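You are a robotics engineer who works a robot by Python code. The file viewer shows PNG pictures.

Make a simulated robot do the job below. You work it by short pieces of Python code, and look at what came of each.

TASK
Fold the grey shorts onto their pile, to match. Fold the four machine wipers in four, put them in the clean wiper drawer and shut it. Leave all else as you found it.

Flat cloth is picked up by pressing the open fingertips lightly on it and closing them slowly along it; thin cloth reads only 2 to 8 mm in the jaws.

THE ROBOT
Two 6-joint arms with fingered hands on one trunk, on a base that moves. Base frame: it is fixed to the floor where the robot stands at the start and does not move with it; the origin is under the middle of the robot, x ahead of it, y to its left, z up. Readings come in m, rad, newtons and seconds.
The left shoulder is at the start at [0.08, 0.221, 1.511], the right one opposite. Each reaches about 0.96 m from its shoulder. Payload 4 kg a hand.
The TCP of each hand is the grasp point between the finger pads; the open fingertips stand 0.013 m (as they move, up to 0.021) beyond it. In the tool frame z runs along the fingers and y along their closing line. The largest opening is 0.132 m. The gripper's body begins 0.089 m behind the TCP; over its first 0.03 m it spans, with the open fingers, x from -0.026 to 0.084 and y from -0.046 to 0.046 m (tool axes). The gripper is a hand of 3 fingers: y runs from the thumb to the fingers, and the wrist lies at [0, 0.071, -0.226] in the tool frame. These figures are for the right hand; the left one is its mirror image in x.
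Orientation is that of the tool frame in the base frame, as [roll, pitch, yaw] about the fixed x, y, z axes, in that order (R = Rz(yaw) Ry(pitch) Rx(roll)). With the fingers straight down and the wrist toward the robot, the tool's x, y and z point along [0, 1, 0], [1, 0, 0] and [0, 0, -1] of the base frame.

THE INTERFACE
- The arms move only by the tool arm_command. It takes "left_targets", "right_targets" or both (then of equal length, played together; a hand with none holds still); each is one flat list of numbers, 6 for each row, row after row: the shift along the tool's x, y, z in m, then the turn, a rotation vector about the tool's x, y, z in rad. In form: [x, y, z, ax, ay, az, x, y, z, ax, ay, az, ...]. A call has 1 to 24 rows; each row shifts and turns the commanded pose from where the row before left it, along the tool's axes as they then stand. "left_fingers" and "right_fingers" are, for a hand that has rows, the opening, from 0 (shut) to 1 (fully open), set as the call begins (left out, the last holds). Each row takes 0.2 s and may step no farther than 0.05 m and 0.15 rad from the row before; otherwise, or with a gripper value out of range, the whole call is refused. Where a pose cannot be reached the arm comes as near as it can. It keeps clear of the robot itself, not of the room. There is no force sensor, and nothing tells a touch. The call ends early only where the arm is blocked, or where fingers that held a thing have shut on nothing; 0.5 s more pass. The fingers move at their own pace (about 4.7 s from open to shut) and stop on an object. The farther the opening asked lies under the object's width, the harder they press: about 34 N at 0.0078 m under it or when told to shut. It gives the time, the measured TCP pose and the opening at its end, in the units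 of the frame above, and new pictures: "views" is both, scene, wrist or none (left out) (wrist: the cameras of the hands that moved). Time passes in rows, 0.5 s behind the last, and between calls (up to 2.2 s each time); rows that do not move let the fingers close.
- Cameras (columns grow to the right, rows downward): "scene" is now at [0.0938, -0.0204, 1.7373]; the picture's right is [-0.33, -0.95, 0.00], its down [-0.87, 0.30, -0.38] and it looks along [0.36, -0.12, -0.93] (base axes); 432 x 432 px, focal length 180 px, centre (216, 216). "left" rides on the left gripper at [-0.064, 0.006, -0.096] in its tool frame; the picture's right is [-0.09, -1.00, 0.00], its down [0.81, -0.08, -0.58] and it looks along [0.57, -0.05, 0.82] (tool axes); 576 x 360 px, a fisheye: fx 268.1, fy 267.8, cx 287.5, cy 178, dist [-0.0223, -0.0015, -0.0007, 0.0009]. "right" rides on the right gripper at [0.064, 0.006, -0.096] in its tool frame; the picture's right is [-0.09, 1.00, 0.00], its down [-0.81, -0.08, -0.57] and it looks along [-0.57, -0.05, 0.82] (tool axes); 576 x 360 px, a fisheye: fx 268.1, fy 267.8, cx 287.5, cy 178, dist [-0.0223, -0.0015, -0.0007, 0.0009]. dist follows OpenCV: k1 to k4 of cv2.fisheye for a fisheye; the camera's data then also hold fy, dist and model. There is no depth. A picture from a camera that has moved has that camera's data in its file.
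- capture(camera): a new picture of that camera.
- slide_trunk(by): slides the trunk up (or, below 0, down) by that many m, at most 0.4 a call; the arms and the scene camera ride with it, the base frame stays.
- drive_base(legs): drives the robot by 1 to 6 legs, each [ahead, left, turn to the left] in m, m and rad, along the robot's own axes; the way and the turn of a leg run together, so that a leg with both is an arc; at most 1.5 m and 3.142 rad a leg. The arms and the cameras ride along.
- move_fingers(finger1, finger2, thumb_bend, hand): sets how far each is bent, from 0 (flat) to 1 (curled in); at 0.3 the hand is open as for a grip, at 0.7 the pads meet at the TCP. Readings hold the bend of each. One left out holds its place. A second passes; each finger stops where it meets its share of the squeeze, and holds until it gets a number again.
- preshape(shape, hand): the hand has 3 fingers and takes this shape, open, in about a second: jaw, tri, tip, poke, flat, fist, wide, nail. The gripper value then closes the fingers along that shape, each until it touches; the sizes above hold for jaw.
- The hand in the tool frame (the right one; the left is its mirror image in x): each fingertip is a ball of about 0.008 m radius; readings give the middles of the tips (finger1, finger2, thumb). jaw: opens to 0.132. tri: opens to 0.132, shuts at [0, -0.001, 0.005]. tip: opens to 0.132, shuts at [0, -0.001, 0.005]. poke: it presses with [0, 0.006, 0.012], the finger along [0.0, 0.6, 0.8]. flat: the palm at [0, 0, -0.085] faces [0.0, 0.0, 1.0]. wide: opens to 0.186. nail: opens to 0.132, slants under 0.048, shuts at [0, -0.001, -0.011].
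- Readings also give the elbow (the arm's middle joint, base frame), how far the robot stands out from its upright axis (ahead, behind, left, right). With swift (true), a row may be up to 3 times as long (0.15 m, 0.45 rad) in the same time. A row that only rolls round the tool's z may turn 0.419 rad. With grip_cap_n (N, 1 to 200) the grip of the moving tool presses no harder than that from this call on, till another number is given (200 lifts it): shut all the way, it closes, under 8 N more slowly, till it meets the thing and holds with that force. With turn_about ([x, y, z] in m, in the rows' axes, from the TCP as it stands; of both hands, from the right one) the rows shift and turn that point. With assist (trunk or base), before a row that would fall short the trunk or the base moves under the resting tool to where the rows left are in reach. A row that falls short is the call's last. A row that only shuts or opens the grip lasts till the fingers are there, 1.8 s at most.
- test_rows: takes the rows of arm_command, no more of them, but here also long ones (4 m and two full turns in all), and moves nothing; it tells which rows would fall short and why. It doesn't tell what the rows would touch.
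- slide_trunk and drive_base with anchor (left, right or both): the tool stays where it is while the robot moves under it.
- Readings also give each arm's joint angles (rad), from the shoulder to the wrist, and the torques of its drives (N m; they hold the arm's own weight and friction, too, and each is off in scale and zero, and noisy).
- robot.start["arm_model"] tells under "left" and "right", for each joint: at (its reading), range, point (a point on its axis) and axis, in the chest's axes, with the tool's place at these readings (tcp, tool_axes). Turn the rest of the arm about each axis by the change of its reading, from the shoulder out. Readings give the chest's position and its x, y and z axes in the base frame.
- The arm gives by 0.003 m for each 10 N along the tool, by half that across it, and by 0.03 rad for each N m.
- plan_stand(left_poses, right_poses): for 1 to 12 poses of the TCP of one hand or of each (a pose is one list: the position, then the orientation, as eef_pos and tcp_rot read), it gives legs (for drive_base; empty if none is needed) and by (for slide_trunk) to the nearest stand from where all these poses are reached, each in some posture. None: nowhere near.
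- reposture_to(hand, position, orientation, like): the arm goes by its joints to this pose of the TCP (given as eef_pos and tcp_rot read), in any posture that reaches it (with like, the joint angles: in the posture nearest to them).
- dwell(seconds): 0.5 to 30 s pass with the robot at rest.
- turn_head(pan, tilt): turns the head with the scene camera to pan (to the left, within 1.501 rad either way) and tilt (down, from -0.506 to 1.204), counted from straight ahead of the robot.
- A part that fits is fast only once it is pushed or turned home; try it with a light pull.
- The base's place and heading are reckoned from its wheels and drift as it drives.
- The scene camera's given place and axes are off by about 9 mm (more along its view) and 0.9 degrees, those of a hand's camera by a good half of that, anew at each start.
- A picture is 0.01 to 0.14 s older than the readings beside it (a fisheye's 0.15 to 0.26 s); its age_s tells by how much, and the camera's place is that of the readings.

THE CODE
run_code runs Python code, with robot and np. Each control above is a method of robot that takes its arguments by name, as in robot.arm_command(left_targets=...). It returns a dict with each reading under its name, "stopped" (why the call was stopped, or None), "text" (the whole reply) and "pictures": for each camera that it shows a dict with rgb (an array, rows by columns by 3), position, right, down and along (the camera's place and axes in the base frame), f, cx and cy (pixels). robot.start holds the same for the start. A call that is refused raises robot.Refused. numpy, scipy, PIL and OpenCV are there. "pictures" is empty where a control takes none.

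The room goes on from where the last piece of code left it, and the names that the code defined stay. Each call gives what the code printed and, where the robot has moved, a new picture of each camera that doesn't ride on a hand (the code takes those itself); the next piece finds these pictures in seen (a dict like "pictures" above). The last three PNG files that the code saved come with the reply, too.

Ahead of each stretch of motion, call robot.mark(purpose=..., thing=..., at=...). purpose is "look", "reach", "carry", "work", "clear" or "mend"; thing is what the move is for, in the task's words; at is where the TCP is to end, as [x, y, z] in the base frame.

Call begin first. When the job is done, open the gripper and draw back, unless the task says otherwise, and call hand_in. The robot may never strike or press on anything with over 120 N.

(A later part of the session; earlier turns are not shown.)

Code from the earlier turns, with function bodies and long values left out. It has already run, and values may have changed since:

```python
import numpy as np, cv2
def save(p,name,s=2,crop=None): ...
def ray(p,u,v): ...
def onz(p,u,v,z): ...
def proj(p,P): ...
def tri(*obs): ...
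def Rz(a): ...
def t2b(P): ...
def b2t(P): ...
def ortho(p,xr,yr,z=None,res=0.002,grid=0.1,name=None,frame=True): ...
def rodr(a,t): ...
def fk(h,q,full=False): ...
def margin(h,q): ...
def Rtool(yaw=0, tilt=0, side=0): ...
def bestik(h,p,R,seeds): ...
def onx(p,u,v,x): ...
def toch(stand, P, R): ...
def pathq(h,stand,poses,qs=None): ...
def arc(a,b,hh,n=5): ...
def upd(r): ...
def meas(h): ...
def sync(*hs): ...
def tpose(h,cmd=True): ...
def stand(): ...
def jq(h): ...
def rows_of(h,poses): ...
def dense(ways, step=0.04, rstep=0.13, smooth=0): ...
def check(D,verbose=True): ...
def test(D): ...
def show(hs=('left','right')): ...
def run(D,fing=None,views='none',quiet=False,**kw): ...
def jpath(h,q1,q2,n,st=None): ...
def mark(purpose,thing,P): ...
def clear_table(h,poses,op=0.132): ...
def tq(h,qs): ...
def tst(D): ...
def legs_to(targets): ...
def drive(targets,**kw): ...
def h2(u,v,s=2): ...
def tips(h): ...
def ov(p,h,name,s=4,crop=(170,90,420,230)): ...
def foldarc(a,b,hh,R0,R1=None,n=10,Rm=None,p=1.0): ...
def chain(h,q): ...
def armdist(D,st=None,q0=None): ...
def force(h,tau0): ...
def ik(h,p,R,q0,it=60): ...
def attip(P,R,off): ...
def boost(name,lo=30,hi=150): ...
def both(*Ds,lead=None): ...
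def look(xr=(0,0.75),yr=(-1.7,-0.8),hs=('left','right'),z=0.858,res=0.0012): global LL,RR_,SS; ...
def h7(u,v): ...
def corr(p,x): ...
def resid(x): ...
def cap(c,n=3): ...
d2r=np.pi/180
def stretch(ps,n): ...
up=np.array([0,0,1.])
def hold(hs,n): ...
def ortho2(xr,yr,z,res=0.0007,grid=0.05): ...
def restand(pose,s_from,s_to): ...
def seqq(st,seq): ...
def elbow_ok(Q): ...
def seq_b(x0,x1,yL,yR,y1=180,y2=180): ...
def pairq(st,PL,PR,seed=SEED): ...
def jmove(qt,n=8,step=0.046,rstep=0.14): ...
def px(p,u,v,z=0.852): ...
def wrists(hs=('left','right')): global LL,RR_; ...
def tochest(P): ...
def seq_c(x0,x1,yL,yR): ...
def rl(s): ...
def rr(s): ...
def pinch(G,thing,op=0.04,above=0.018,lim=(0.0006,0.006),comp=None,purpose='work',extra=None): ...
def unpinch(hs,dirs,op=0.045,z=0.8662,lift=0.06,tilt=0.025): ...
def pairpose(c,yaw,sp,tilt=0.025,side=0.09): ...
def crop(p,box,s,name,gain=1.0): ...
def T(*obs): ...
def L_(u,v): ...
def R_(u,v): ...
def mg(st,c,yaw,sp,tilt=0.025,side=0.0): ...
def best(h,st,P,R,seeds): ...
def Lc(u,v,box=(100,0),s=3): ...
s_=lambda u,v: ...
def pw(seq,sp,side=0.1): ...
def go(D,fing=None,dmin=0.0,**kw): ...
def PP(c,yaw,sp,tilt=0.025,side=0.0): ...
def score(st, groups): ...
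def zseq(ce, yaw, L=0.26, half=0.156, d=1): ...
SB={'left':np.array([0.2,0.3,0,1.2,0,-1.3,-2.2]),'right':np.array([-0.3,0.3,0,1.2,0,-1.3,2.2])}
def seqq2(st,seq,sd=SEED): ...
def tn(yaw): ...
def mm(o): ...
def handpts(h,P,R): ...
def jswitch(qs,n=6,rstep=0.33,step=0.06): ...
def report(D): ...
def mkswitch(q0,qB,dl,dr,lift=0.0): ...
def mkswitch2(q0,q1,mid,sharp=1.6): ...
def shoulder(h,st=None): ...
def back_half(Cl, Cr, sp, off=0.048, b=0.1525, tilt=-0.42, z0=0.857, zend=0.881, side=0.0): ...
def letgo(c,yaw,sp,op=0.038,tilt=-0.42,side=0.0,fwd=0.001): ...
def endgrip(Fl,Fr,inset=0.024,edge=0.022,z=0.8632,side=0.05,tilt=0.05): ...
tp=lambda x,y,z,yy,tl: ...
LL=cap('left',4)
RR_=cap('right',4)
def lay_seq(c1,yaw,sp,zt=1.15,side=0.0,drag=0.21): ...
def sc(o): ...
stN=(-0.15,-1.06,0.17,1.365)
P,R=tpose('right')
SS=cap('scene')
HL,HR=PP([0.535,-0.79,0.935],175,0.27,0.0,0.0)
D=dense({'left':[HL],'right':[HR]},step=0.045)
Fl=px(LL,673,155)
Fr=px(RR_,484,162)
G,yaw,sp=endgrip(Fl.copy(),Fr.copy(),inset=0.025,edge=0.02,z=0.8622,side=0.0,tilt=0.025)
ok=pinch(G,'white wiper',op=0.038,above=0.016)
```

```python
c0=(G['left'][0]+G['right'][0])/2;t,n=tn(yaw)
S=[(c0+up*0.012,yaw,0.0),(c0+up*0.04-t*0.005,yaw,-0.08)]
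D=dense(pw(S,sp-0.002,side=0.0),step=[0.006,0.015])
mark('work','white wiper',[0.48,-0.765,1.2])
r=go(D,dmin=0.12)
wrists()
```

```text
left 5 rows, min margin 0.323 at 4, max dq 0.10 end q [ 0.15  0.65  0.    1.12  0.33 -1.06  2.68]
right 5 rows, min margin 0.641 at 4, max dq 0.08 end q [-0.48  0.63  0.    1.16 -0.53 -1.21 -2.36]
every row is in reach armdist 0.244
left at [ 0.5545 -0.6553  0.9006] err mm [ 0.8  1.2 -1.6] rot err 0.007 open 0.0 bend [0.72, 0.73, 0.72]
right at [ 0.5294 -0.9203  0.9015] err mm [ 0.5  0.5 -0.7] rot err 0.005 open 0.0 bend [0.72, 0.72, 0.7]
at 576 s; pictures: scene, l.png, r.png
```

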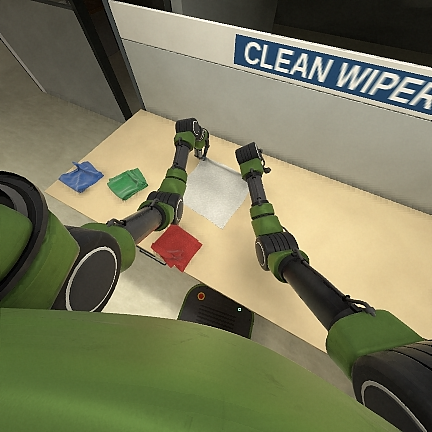

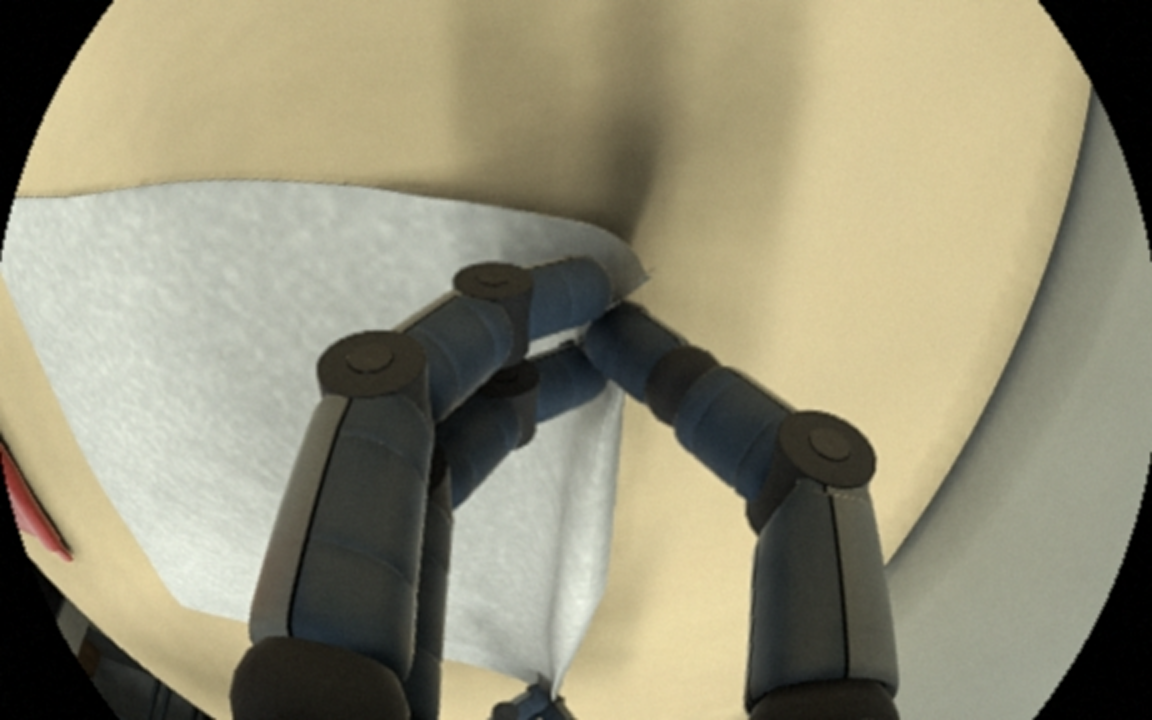

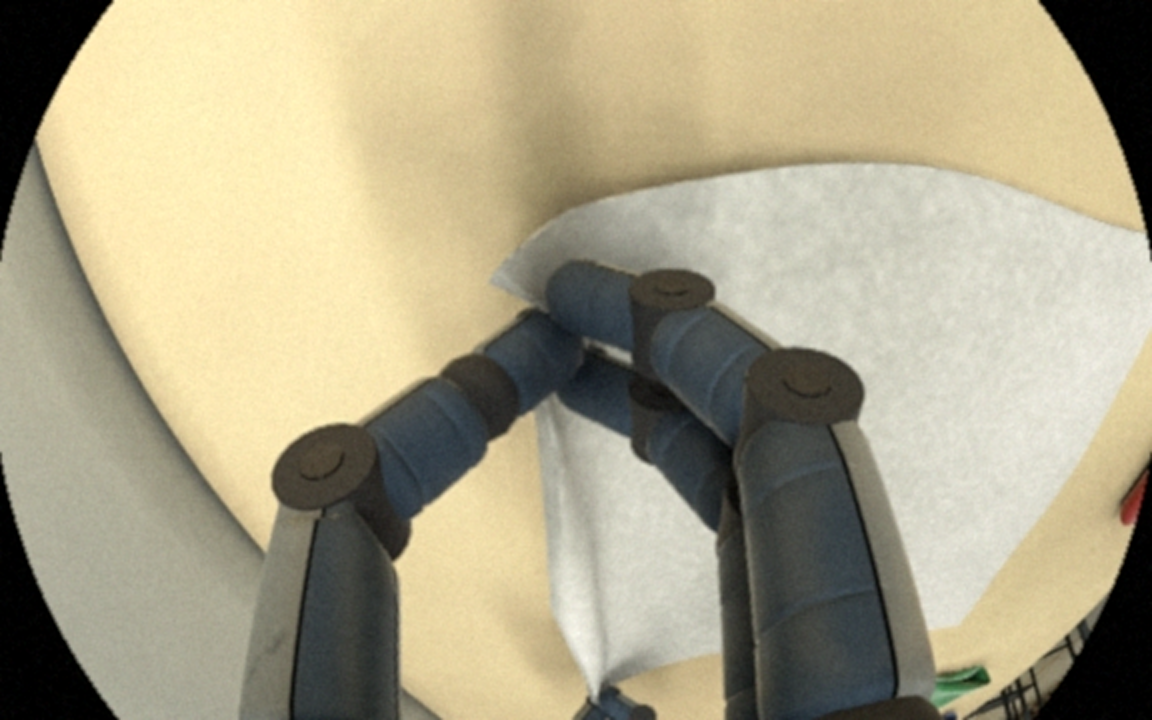

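```python
spw=sp-0.003
S=[(c0+up*0.17-t*0.035,173,-0.35),(np.array([0.495,-0.78,1.20]),171,-0.6)]
D=dense(pw(S,spw,side=0.0),step=0.04,smooth=1)
r=go(D,dmin=0.12)
wrists();SS=cap('scene');crop(SS,(130,80,330,280),4,'s.png',1.0)
```

```text
left 8 rows, min margin 0.212 at 7, max dq 0.16 end q [ 0.29  0.65  0.    1.87  0.61 -1.33  2.79]
right 8 rows, min margin 0.417 at 7, max dq 0.13 end q [-0.71  0.68  0.    1.8  -0.98 -1.48 -2.58]
every row is in reach armdist 0.239
left at [ 0.5163 -0.6489  1.1994] err mm [ 0.6  0.5 -0.6] rot err 0.004 open 0.0 bend [0.72, 0.73, 0.72]
right at [ 0.4743 -0.9109  1.1992] err mm [-0.1 -0.3 -0.8] rot err 0.006 open 0.0 bend [0.72, 0.72, 0.71]
at 580 s; pictures: scene, l.png, r.png, s.png
```

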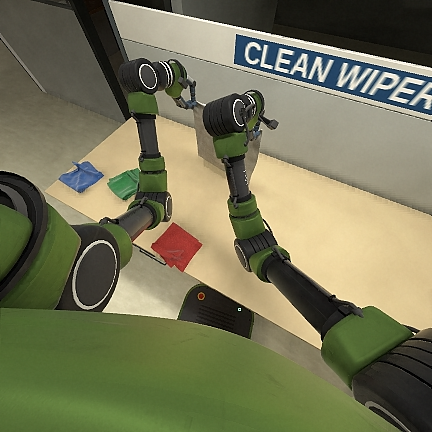

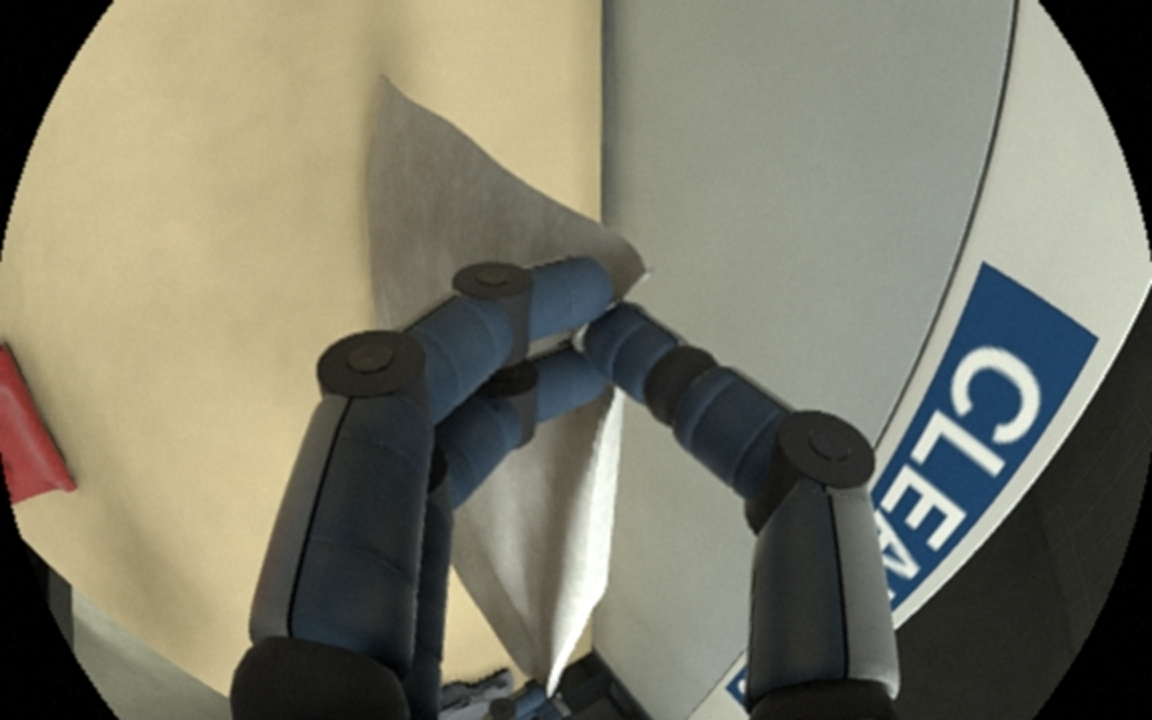

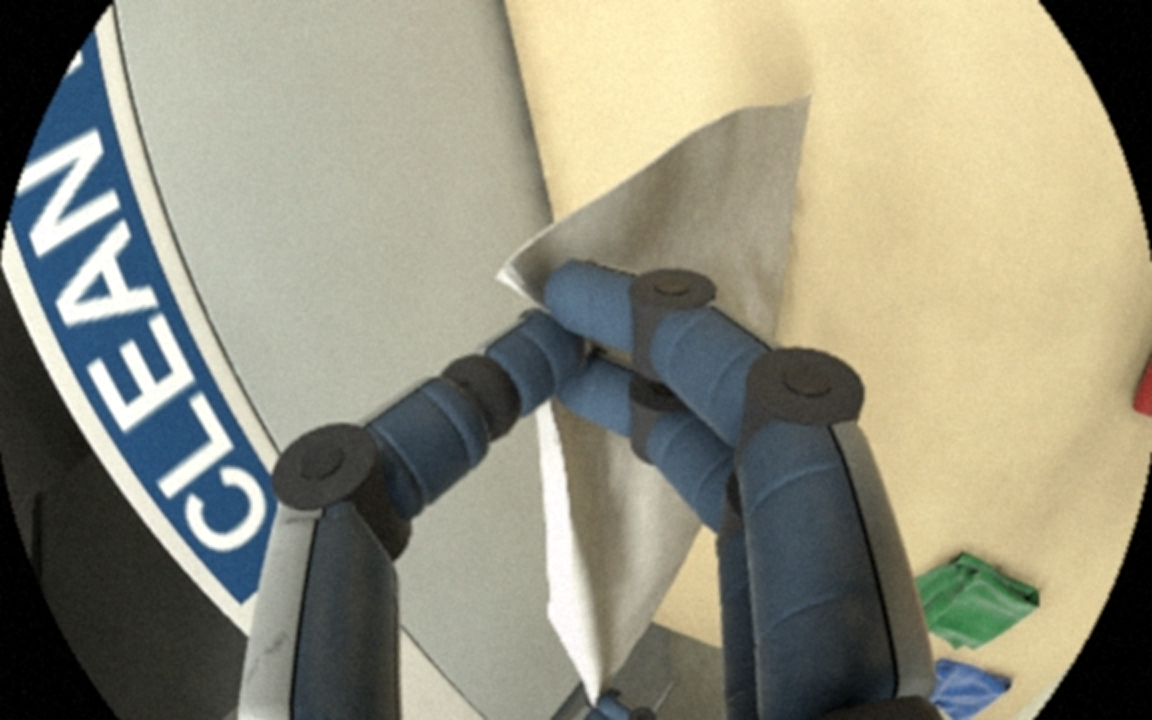

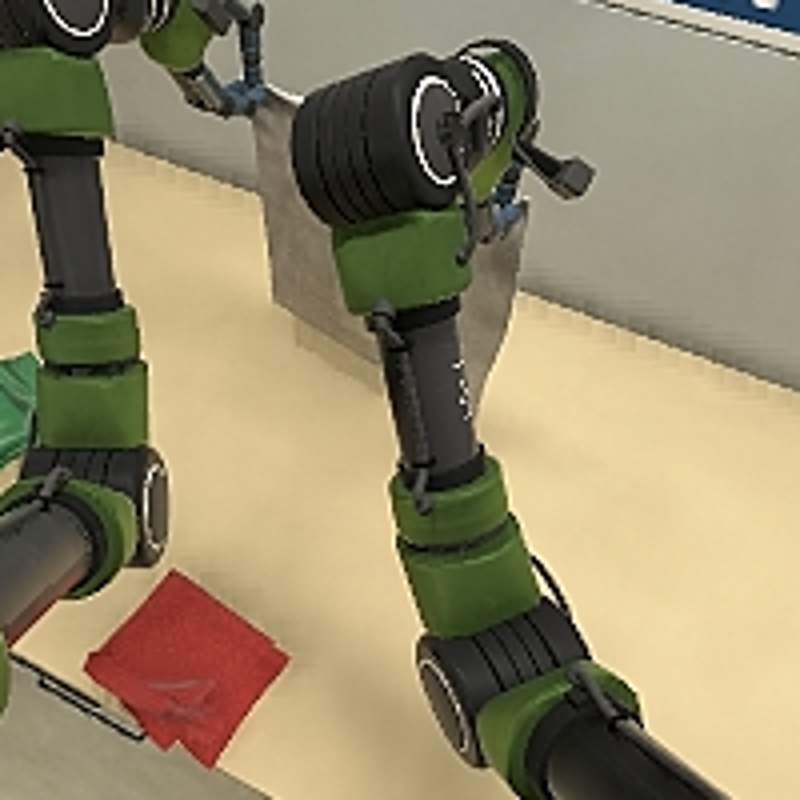

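```python
yaw=171;t,n=tn(yaw);c1=np.array([0.495,-0.78,0])
S=[(c1-t*0.025+up*1.16,yaw,-0.56),(c1-t*0.095+up*1.115,yaw,-0.5),(c1-t*0.215+up*1.005,yaw,-0.38)]
D=dense(pw(S,spw,side=0.0),step=0.025,smooth=1)
mark('work','white wiper',S[-1][0])
r=go(D,dmin=0.12)
wrists();ortho2((0.2,0.56),(-1.0,-0.55),0.852,res=0.0008)
```

```text
left 12 rows, min margin 0.229 at 0, max dq 0.05 end q [ 0.58  0.09  0.    2.19  0.77 -1.46  2.49]
right 12 rows, min margin 0.283 at 11, max dq 0.04 end q [-1.07  0.29  0.    1.91 -1.07 -1.72 -2.21]
every row is in reach armdist 0.196
left at [ 0.3034 -0.6155  1.0048] err mm [ 0.1  0.3 -0.2] rot err 0.003 open 0.0 bend [0.72, 0.73, 0.72]
right at [ 0.262  -0.8778  1.0047] err mm [ 0.  -0.9 -0.3] rot err 0.005 open 0.0 bend [0.72, 0.72, 0.71]
at 583 s; pictures: scene, l.png, r.png, o2.png
```

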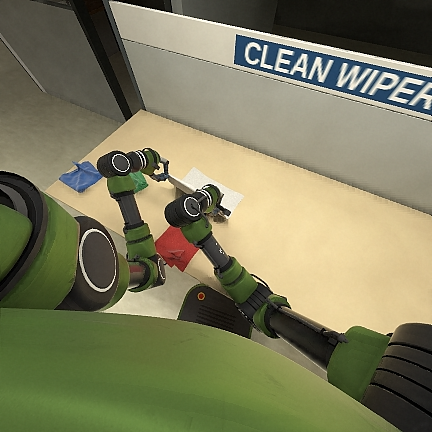

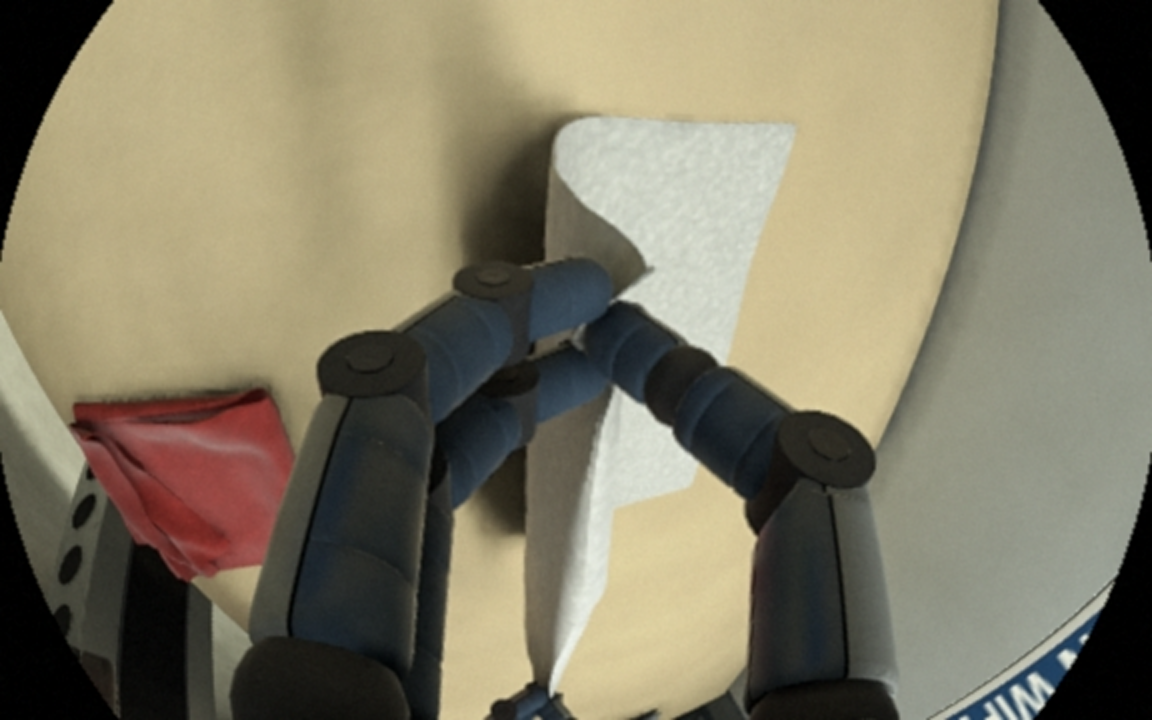

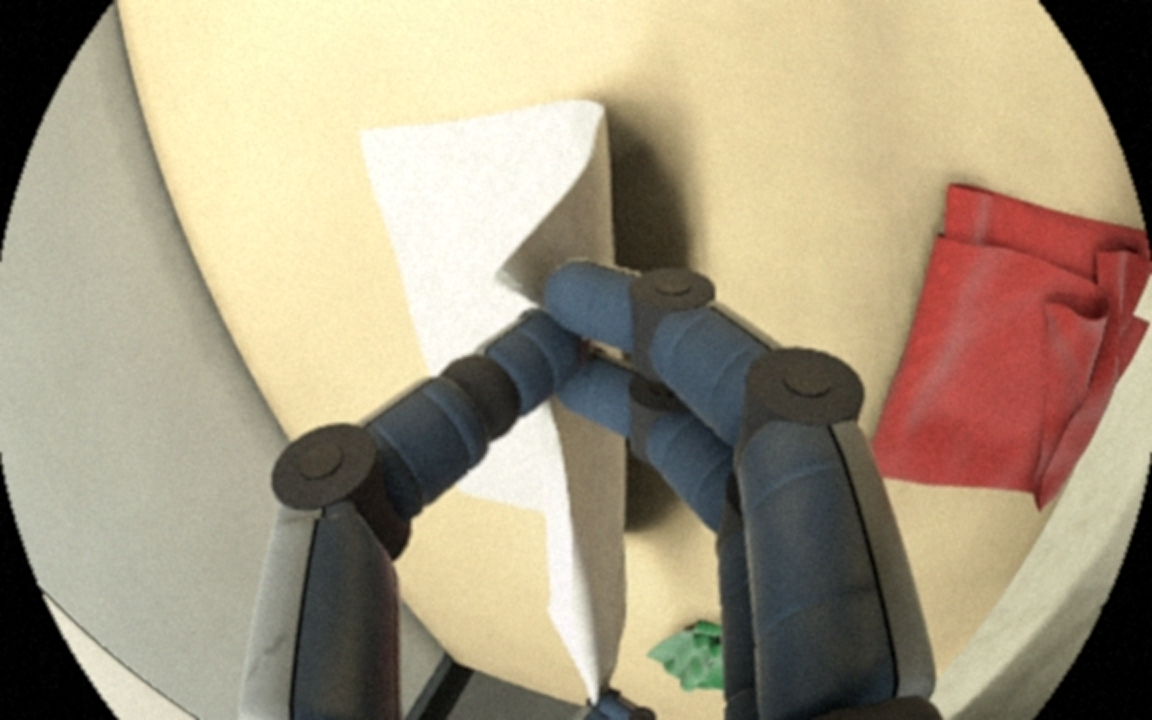

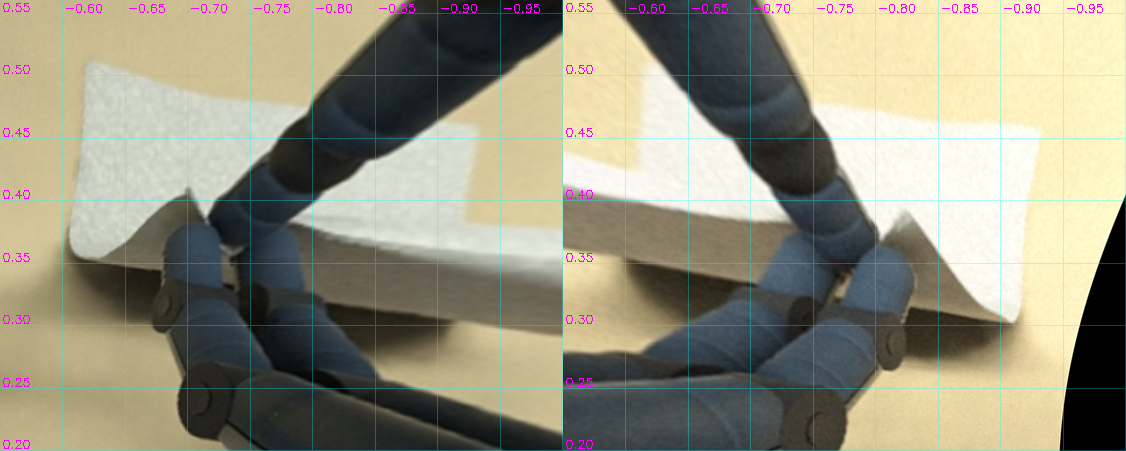

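```python
Cl=px(LL,797,125);Cr=px(RR_,360,131);print(Cl,Cr,np.linalg.norm(Cl-Cr))
S,tb,yb=back_half(Cl.copy(),Cr.copy(),spw,off=0.036,b=0.16,z0=0.857,zend=0.878)
print(yb,[np.round(s[0],3) for s in S])
D=dense(pw(S,spw,side=0.0),step=0.02,smooth=1)
mark('work','white wiper',S[-1][0])
r=go(D,dmin=0.12)
wrists();ortho2((0.25,0.56),(-1.0,-0.55),0.853,res=0.0008)
```

```text
[ 0.512  -0.6195  0.852 ] [ 0.4557 -0.9316  0.852 ] 0.31720353908164894
169.76855882815622 [array([ 0.322, -0.746,  0.989]), array([ 0.363, -0.754,  0.964]), array([ 0.4  , -0.76 ,  0.929]), array([ 0.434, -0.767,  0.888]), array([ 0.448, -0.769,  0.878])]
left 11 rows, min margin 0.434 at 0, max dq 0.07 end q [ 0.32  0.27  0.    1.53  0.76 -0.94  2.3 ]
right 11 rows, min margin 0.307 at 0, max dq 0.06 end q [-0.76  0.33  0.    1.44 -1.   -1.25 -1.98]
every row is in reach armdist 0.203
left at [ 0.4718 -0.6386  0.8782] err mm [-0.1  0.5  0.2] rot err 0.005 open 0.0 bend [0.72, 0.73, 0.72]
right at [ 0.4245 -0.9001  0.8778] err mm [-0.4 -0.8 -0.2] rot err 0.001 open 0.0 bend [0.72, 0.72, 0.71]
at 585 s; pictures: scene, l.png, r.png, o2.png
```

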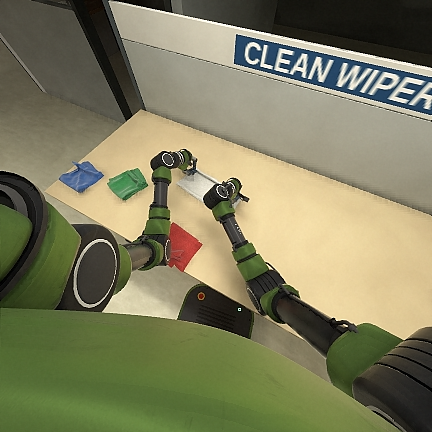

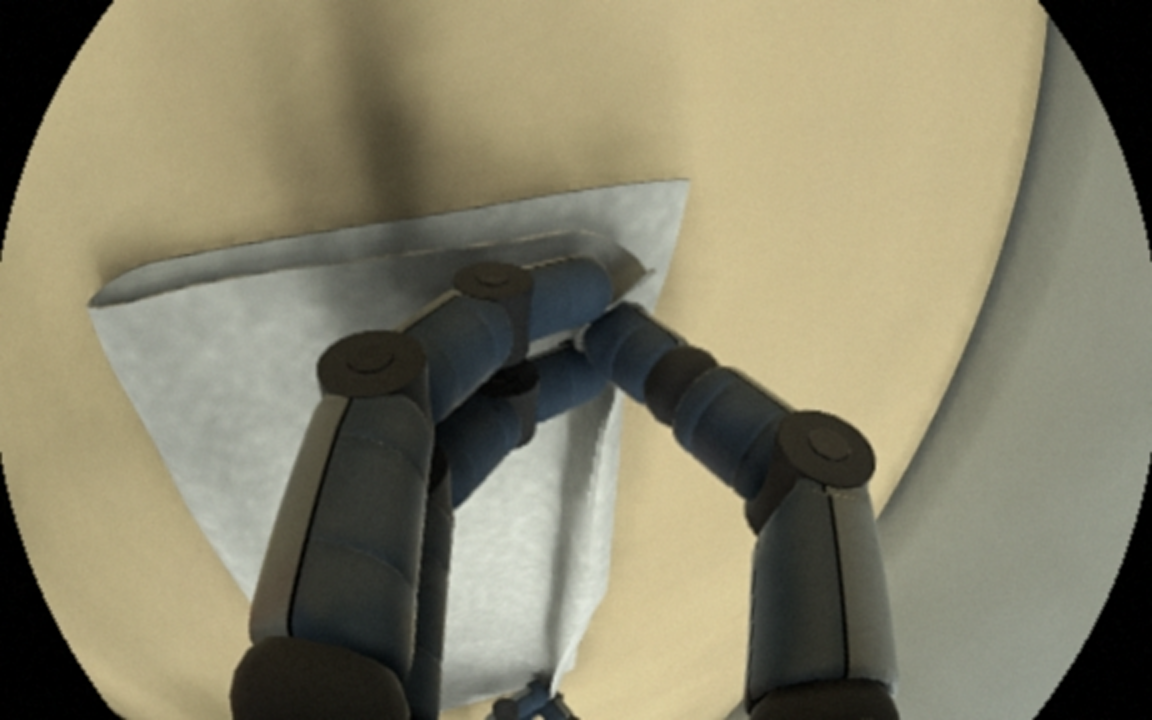

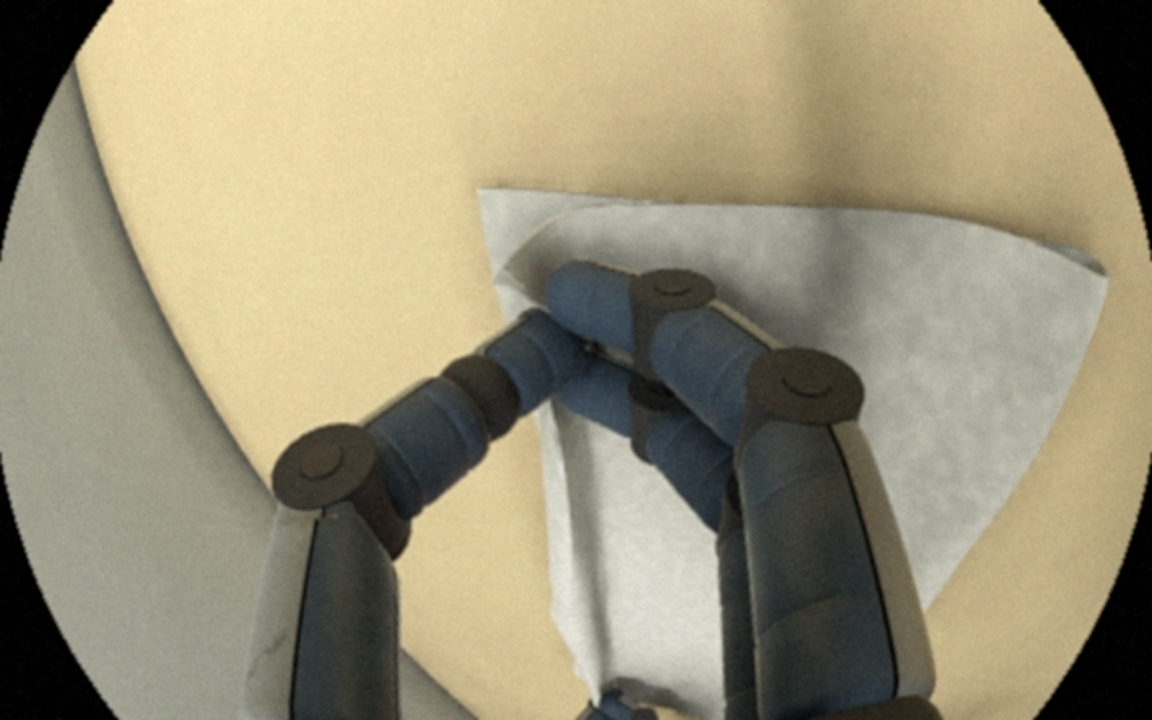

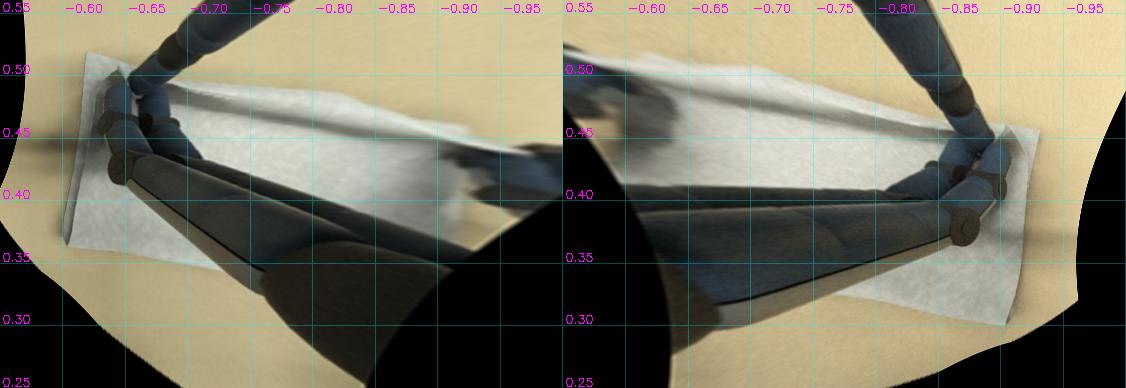

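```python
tb,nb=tn(yb)
c=S[-1][0]+nb*0.002-up*0.001
mark('clear','white wiper',c+up*0.085)
r=letgo(c,yb,spw,op=0.038,tilt=-0.42,side=0.0,fwd=0.0015)
wrists();ortho2((0.25,0.56),(-1.0,-0.55),0.853,res=0.0008)
```

```text
left 9 rows, min margin 0.538 at 8, max dq 0.09 end q [ 0.35  0.28  0.    1.77  0.69 -1.15  2.46]
right 9 rows, min margin 0.588 at 8, max dq 0.07 end q [-0.8   0.36  0.    1.65 -0.97 -1.42 -2.16]
every row is in reach armdist 0.209
left at [ 0.4508 -0.6324  0.9617] err mm [ 0.7  0.7 -0.3] rot err 0.004 open 0.0377 bend [0.59, 0.58, 0.59]
right at [ 0.4029 -0.894   0.9615] err mm [-0.3 -0.7 -0.5] rot err 0.001 open 0.0388 bend [0.58, 0.59, 0.58]
at 588 s; pictures: scene, l.png, r.png, o2.png
```

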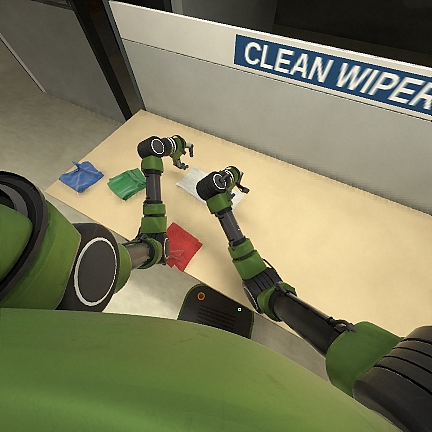

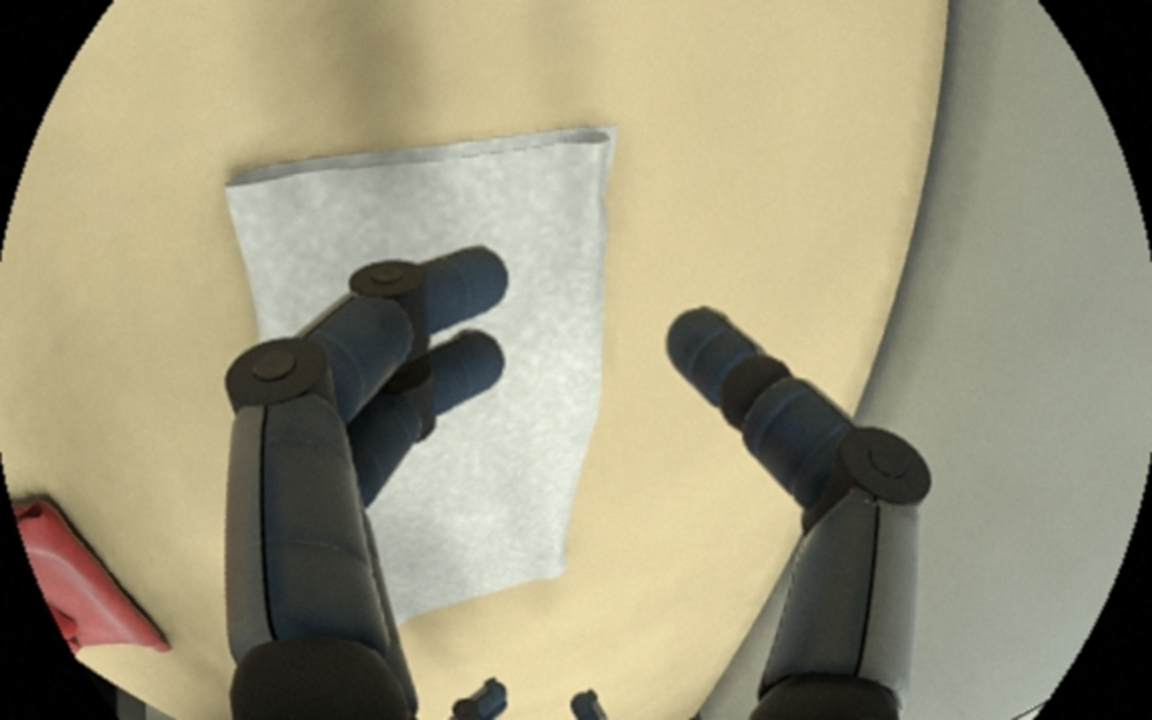

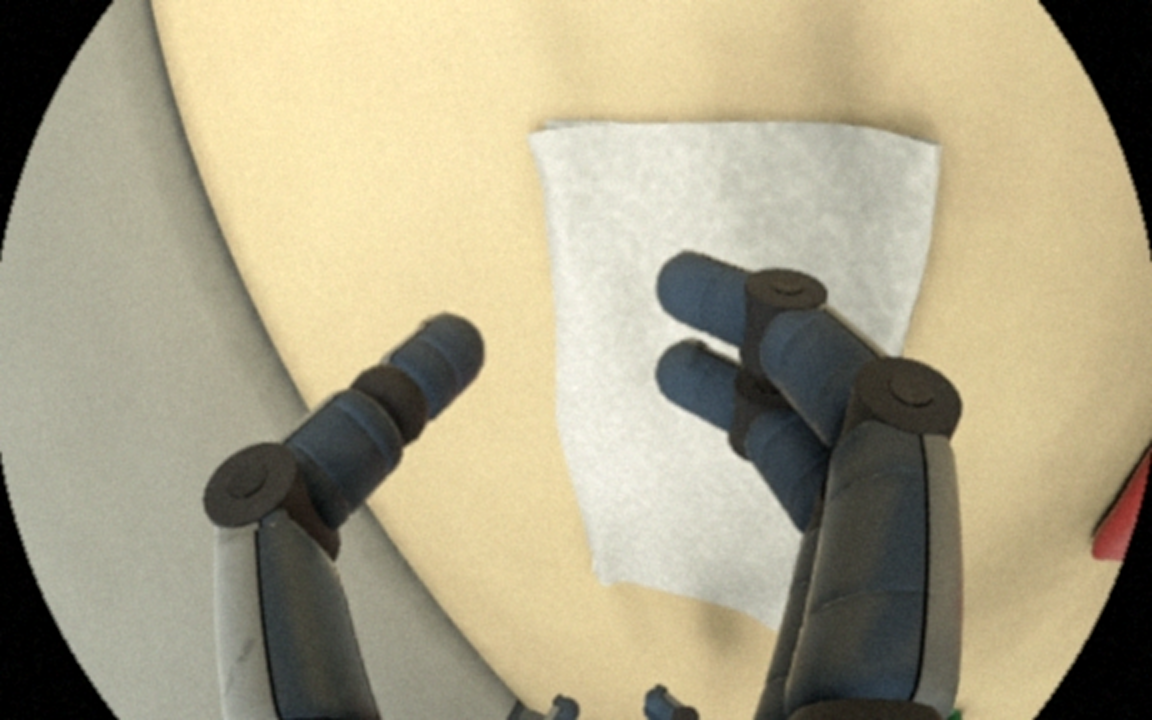

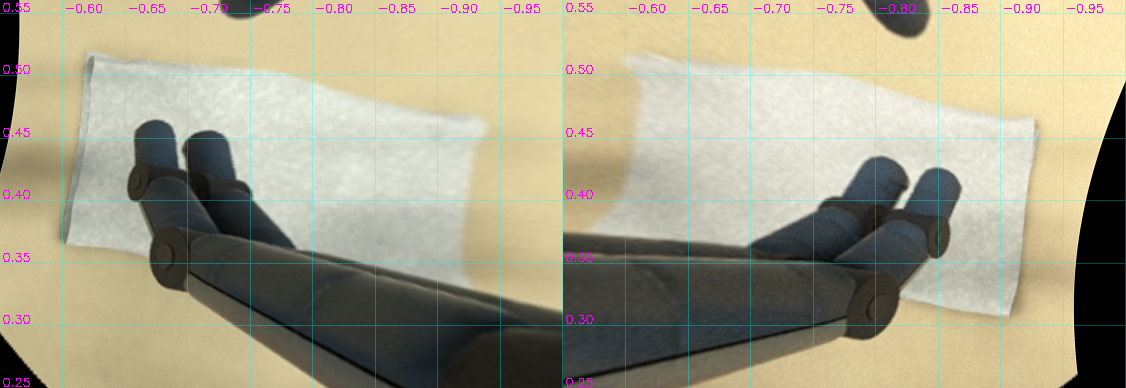

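```python
Fr=px(LL,611,134,0.855);Fl=px(LL,227,186,0.856);print(Fl,Fr)
G,yaw,sp=endgrip(Fl.copy(),Fr.copy(),inset=0.024,edge=0.028,z=0.8622,side=0.03,tilt=0.025)
print(yaw,sp,G['left'][0],G['right'][0])
for st in [(-0.15,-0.93,0.55,1.365),(-0.18,-0.95,0.6,1.365),(-0.2,-0.97,0.7,1.365),(-0.22,-0.95,0.55,1.365),(-0.17,-1.0,0.7,1.365),(-0.17,-1.0,0.55,1.365)]:
    for Y in (245,255):
        print(st,Y,seqq2(st,[(G['left'],G['right'])]+lay_seq((0.35,-0.575),Y,sp,side=0.03),SB))
```

```text
[ 0.3668 -0.6018  0.856 ] [ 0.5158 -0.6215  0.855 ]
262.4522359499912 0.10225650551671592 [ 0.3869 -0.6327  0.8622] [ 0.4883 -0.6461  0.8622]
(-0.15, -0.93, 0.55, 1.365) 245 [(0.4, 1.15, 0.09), (0.0, 2.1, 0.1), (0.07, 2.16, 0.1), (0.13, 2.08, 0.1), (0.31, 1.79, 0.1)]
(-0.15, -0.93, 0.55, 1.365) 255 [(0.4, 1.15, 0.09), (0.13, 2.02, 0.1), (0.18, 2.01, 0.1), (0.02, 1.87, 0.09), (0.42, 1.68, 0.1)]
(-0.18, -0.95, 0.6, 1.365) 245 [(0.5, 0.97, 0.09), (0.03, 1.98, 0.1), (0.09, 2.04, 0.1), (0.21, 1.99, 0.1), (0.35, 1.67, 0.1)]
(-0.18, -0.95, 0.6, 1.365) 255 [(0.5, 0.97, 0.09), (0.16, 1.88, 0.1), (0.24, 1.89, 0.1), (0.09, 1.77, 0.09), (0.49, 1.54, 0.1)]
(-0.2, -0.97, 0.7, 1.365) 245 [(0.51, 0.55, 0.08), (0.04, 1.82, 0.1), (0.1, 1.9, 0.1), (0.22, 1.89, 0.1), (0.36, 1.51, 0.1)]
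(-0.2, -0.97, 0.7, 1.365) 255 [(0.51, 0.55, 0.08), (0.17, 1.71, 0.1), (0.26, 1.74, 0.1), (0.18, 1.66, 0.09), (0.56, 1.38, 0.1)]
(-0.22, -0.95, 0.55, 1.365) 245 [(0.58, 0.63, 0.08), (0.09, 1.87, 0.1), (0.15, 1.94, 0.1), (0.24, 1.9, 0.1), (0.43, 1.56, 0.1)]
(-0.22, -0.95, 0.55, 1.365) 255 [(0.58, 0.63, 0.08), (0.24, 1.77, 0.1), (0.26, 1.78, 0.1), (0.12, 1.67, 0.09), (0.5, 1.43, 0.09)]
(-0.17, -1.0, 0.7, 1.365) 245 [(0.6, 0.84, 0.09), None, (0.03, 2.01, 0.1), (0.18, 2.01, 0.1), (0.24, 1.62, 0.1)]
(-0.17, -1.0, 0.7, 1.365) 255 [(0.6, 0.84, 0.09), (0.13, 1.83, 0.1), (0.2, 1.87, 0.1), (0.19, 1.8, 0.1), (0.53, 1.5, 0.1)]
(-0.17, -1.0, 0.55, 1.365) 245 [(0.51, 0.7, 0.09), (0.01, 1.86, 0.1), (0.04, 2.08, 0.1), (0.16, 2.11, 0.1), (0.24, 1.63, 0.1)]
(-0.17, -1.0, 0.55, 1.365) 255 [(0.51, 0.7, 0.09), (0.16, 1.78, 0.1), (0.22, 1.99, 0.1), (0.14, 1.9, 0.1), (0.54, 1.54, 0.1)]
at 588 s; pictures: none, as the robot has not moved
```

```python
mark('reach','white wiper',G['left'][0])
r=drive([(-0.19,-0.96,0.62)])
print(tpose('left')[0],tpose('right')[0])
c0=(G['left'][0]+G['right'][0])/2
HL,HR=PP(c0+[-0.01,0.0,0.085],yaw,sp+0.05,0.0,0.03)
q0={h:jq(h) for h in ('left','right')};q1=pairq(stand(),HL,HR,SB)[2]
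for mid in [{'left':[0.25,-0.48,1.0],'right':[0.42,-0.72,1.0]},{'left':[0.24,-0.46,1.0],'right':[0.42,-0.68,1.0]},{'left':[0.23,-0.47,1.0],'right':[0.45,-0.70,1.0]}]:
    D=jswitch(mkswitch2(q0,q1,mid),n=1,step=0.06,rstep=0.32);report(D);check(D)
```

```text
stopped None stand [-0.189 -0.957  0.616  1.365]
[ 0.1624 -0.3098  0.9624] [ 0.2339 -0.5665  0.9615]
rows 19 lowest 0.934 hand gap 0.093 armdist 0.119
left 19 rows, min margin 0.299 at 18, max dq 0.31 end q [-0.56  0.64  0.    1.29 -0.68 -1.71 -1.92]
right 19 rows, min margin 0.544 at 14, max dq 0.32 end q [-0.02  0.74  0.    1.11  0.51 -1.37  2.37]
rows 19 lowest 0.934 hand gap 0.081 armdist 0.119
left 19 rows, min margin 0.299 at 18, max dq 0.30 end q [-0.56  0.64  0.    1.29 -0.68 -1.71 -1.92]
right 19 rows, min margin 0.579 at 1, max dq 0.32 end q [-0.02  0.74  0.    1.11  0.51 -1.37  2.37]
rows 19 lowest 0.934 hand gap 0.114 armdist 0.119
left 19 rows, min margin 0.299 at 18, max dq 0.31 end q [-0.56  0.64  0.    1.29 -0.68 -1.71 -1.92]
right 19 rows, min margin 0.587 at 1, max dq 0.32 end q [-0.02  0.74  0.    1.11  0.51 -1.37  2.37]
at 590 s; pictures: scene
```

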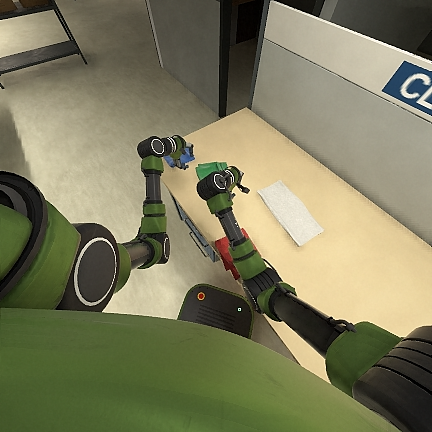

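```python
mark('reach','white wiper',HL[0])
r=go(D,swift=True,dmin=0.11,fing={'left':0.038,'right':0.038})
print(jq('left').round(2),jq('right').round(2))
wrists();ortho2((0.3,0.58),(-0.8,-0.55),0.853,res=0.0006)
```

```text
left 19 rows, min margin 0.299 at 18, max dq 0.31 end q [-0.56  0.64  0.    1.29 -0.68 -1.71 -1.92]
right 19 rows, min margin 0.587 at 1, max dq 0.32 end q [-0.02  0.74  0.    1.11  0.51 -1.37  2.37]
every row is in reach armdist 0.119
left at [ 0.3516 -0.6283  0.9474] err mm [-0.6  1.1  0.2] rot err 0.005 open 0.0377 bend [0.59, 0.58, 0.59]
right at [ 0.502  -0.6493  0.948 ] err mm [-1.1  0.2  0.8] rot err 0.004 open 0.0388 bend [0.58, 0.59, 0.58]
[-0.56  0.63  0.    1.32 -0.69 -1.72 -1.93] [-0.03  0.73  0.    1.14  0.5  -1.38  2.38]
at 595 s; pictures: scene, l.png, r.png, o2.png
```

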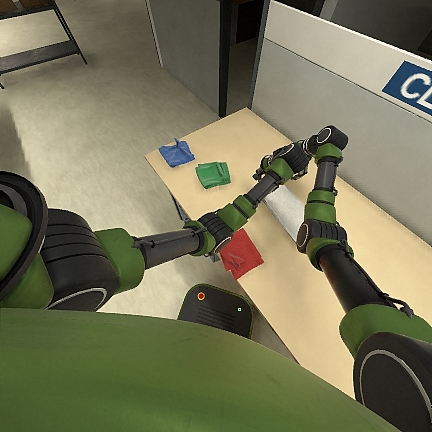

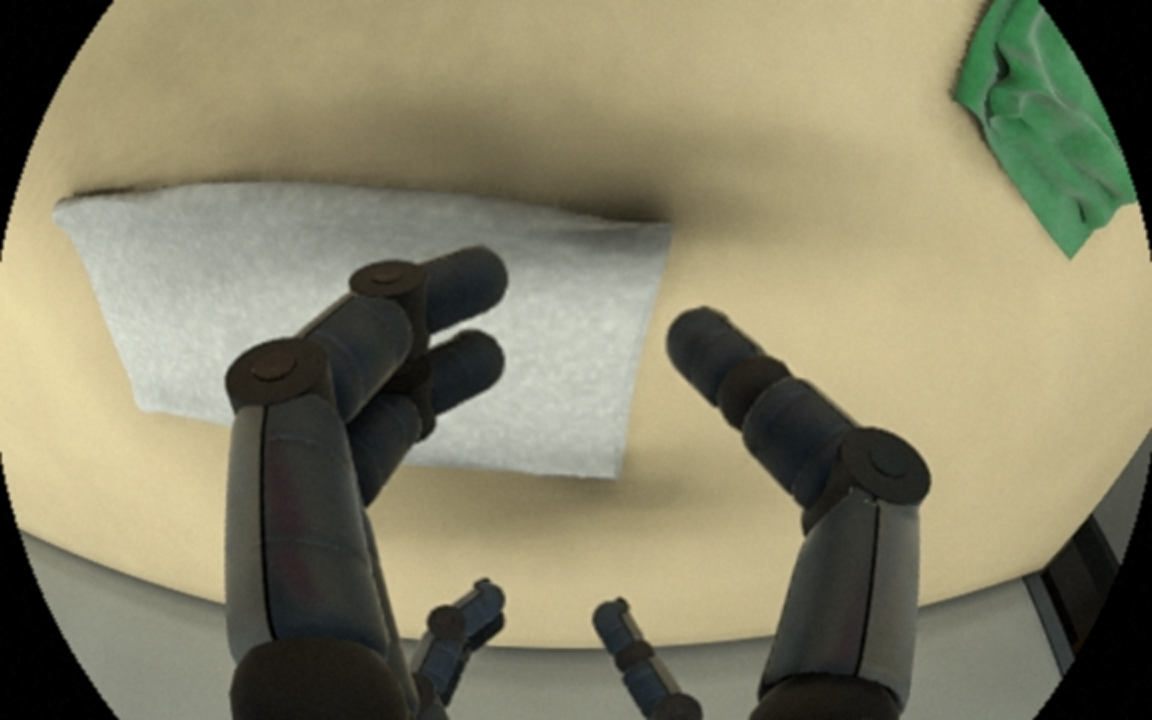

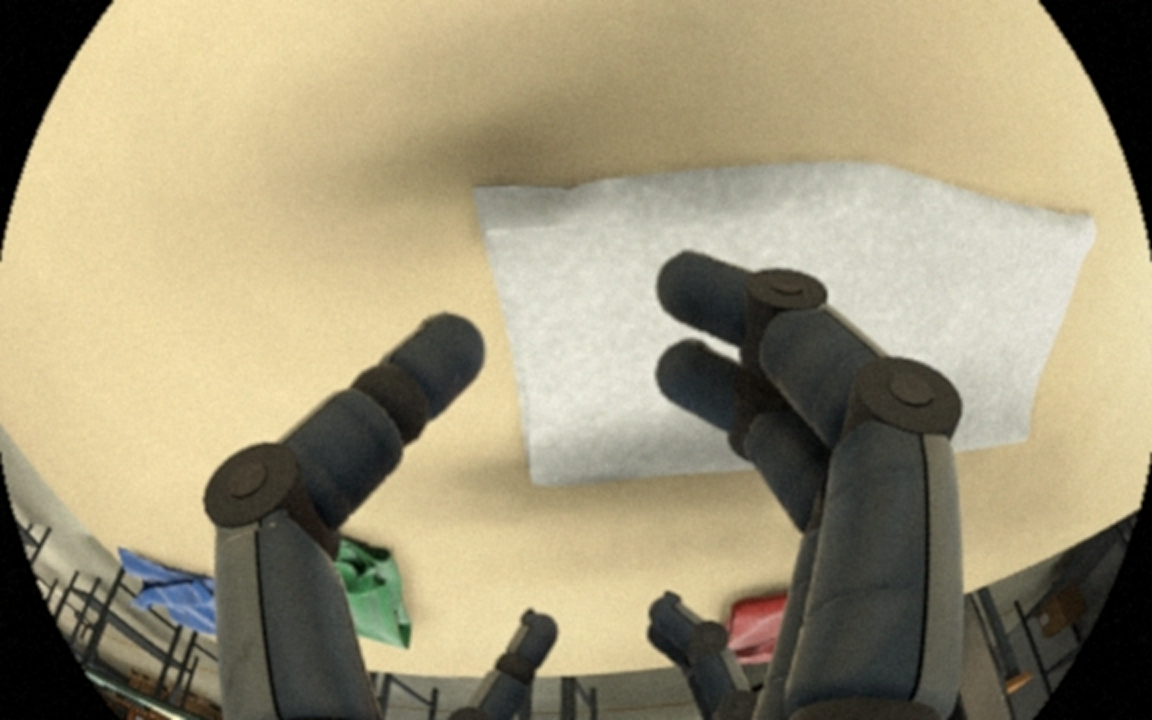

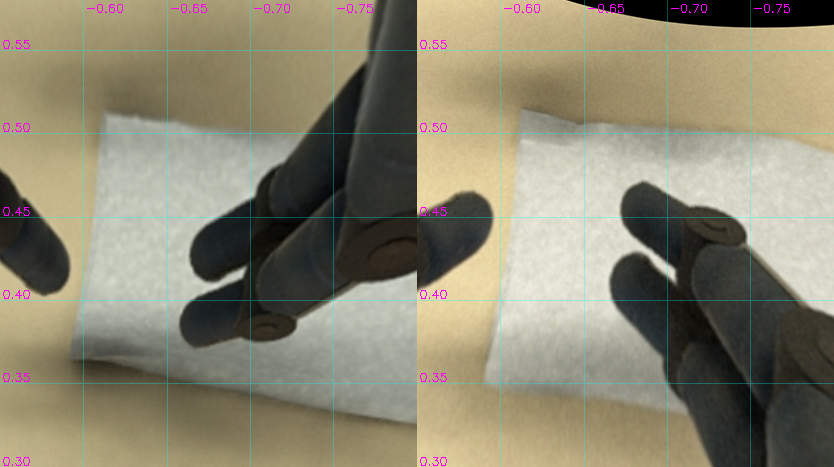

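```python
Fl=px(LL,672,225,0.856);Fr=px(RR_,474,187,0.853);print(Fl,Fr,T(L_(672,225),R_(531,485)))
G,yaw,sp=endgrip(Fl.copy(),Fr.copy(),inset=0.024,edge=0.03,z=0.8622,side=0.03,tilt=0.025)
print(yaw,sp,G['left'][0],G['right'][0])
ok=pinch(G,'white wiper',op=0.038,above=0.018);print(ok)
wrists()
```

```text
[ 0.3644 -0.5926  0.856 ] [ 0.5148 -0.6131  0.853 ] (array([ 0.361, -0.593,  0.863]), array([0., 0.]))
262.2164139386651 0.10386932690800556 [ 0.3841 -0.6255  0.8622] [ 0.487  -0.6396  0.8622]
left at [ 0.3841 -0.6248  0.8652] err mm [0.1 0.8 3. ] rot err 0.006 open 0.0381 bend [0.58, 0.58, 0.58]
right at [ 0.486  -0.6393  0.8651] err mm [-1.   0.3  2.9] rot err 0.006 open 0.0391 bend [0.58, 0.59, 0.58]
left at [ 0.3854 -0.625   0.8652] err mm [1.3 0.5 3. ] rot err 0.006 open 0.0 bend [0.71, 0.71, 0.7]
right at [ 0.4854 -0.6383  0.8656] err mm [-1.6  1.3  3.4] rot err 0.005 open 0.0 bend [0.71, 0.7, 0.7]
held? {'left': True, 'right': True}
True
at 601 s; pictures: scene, l.png, r.png
```

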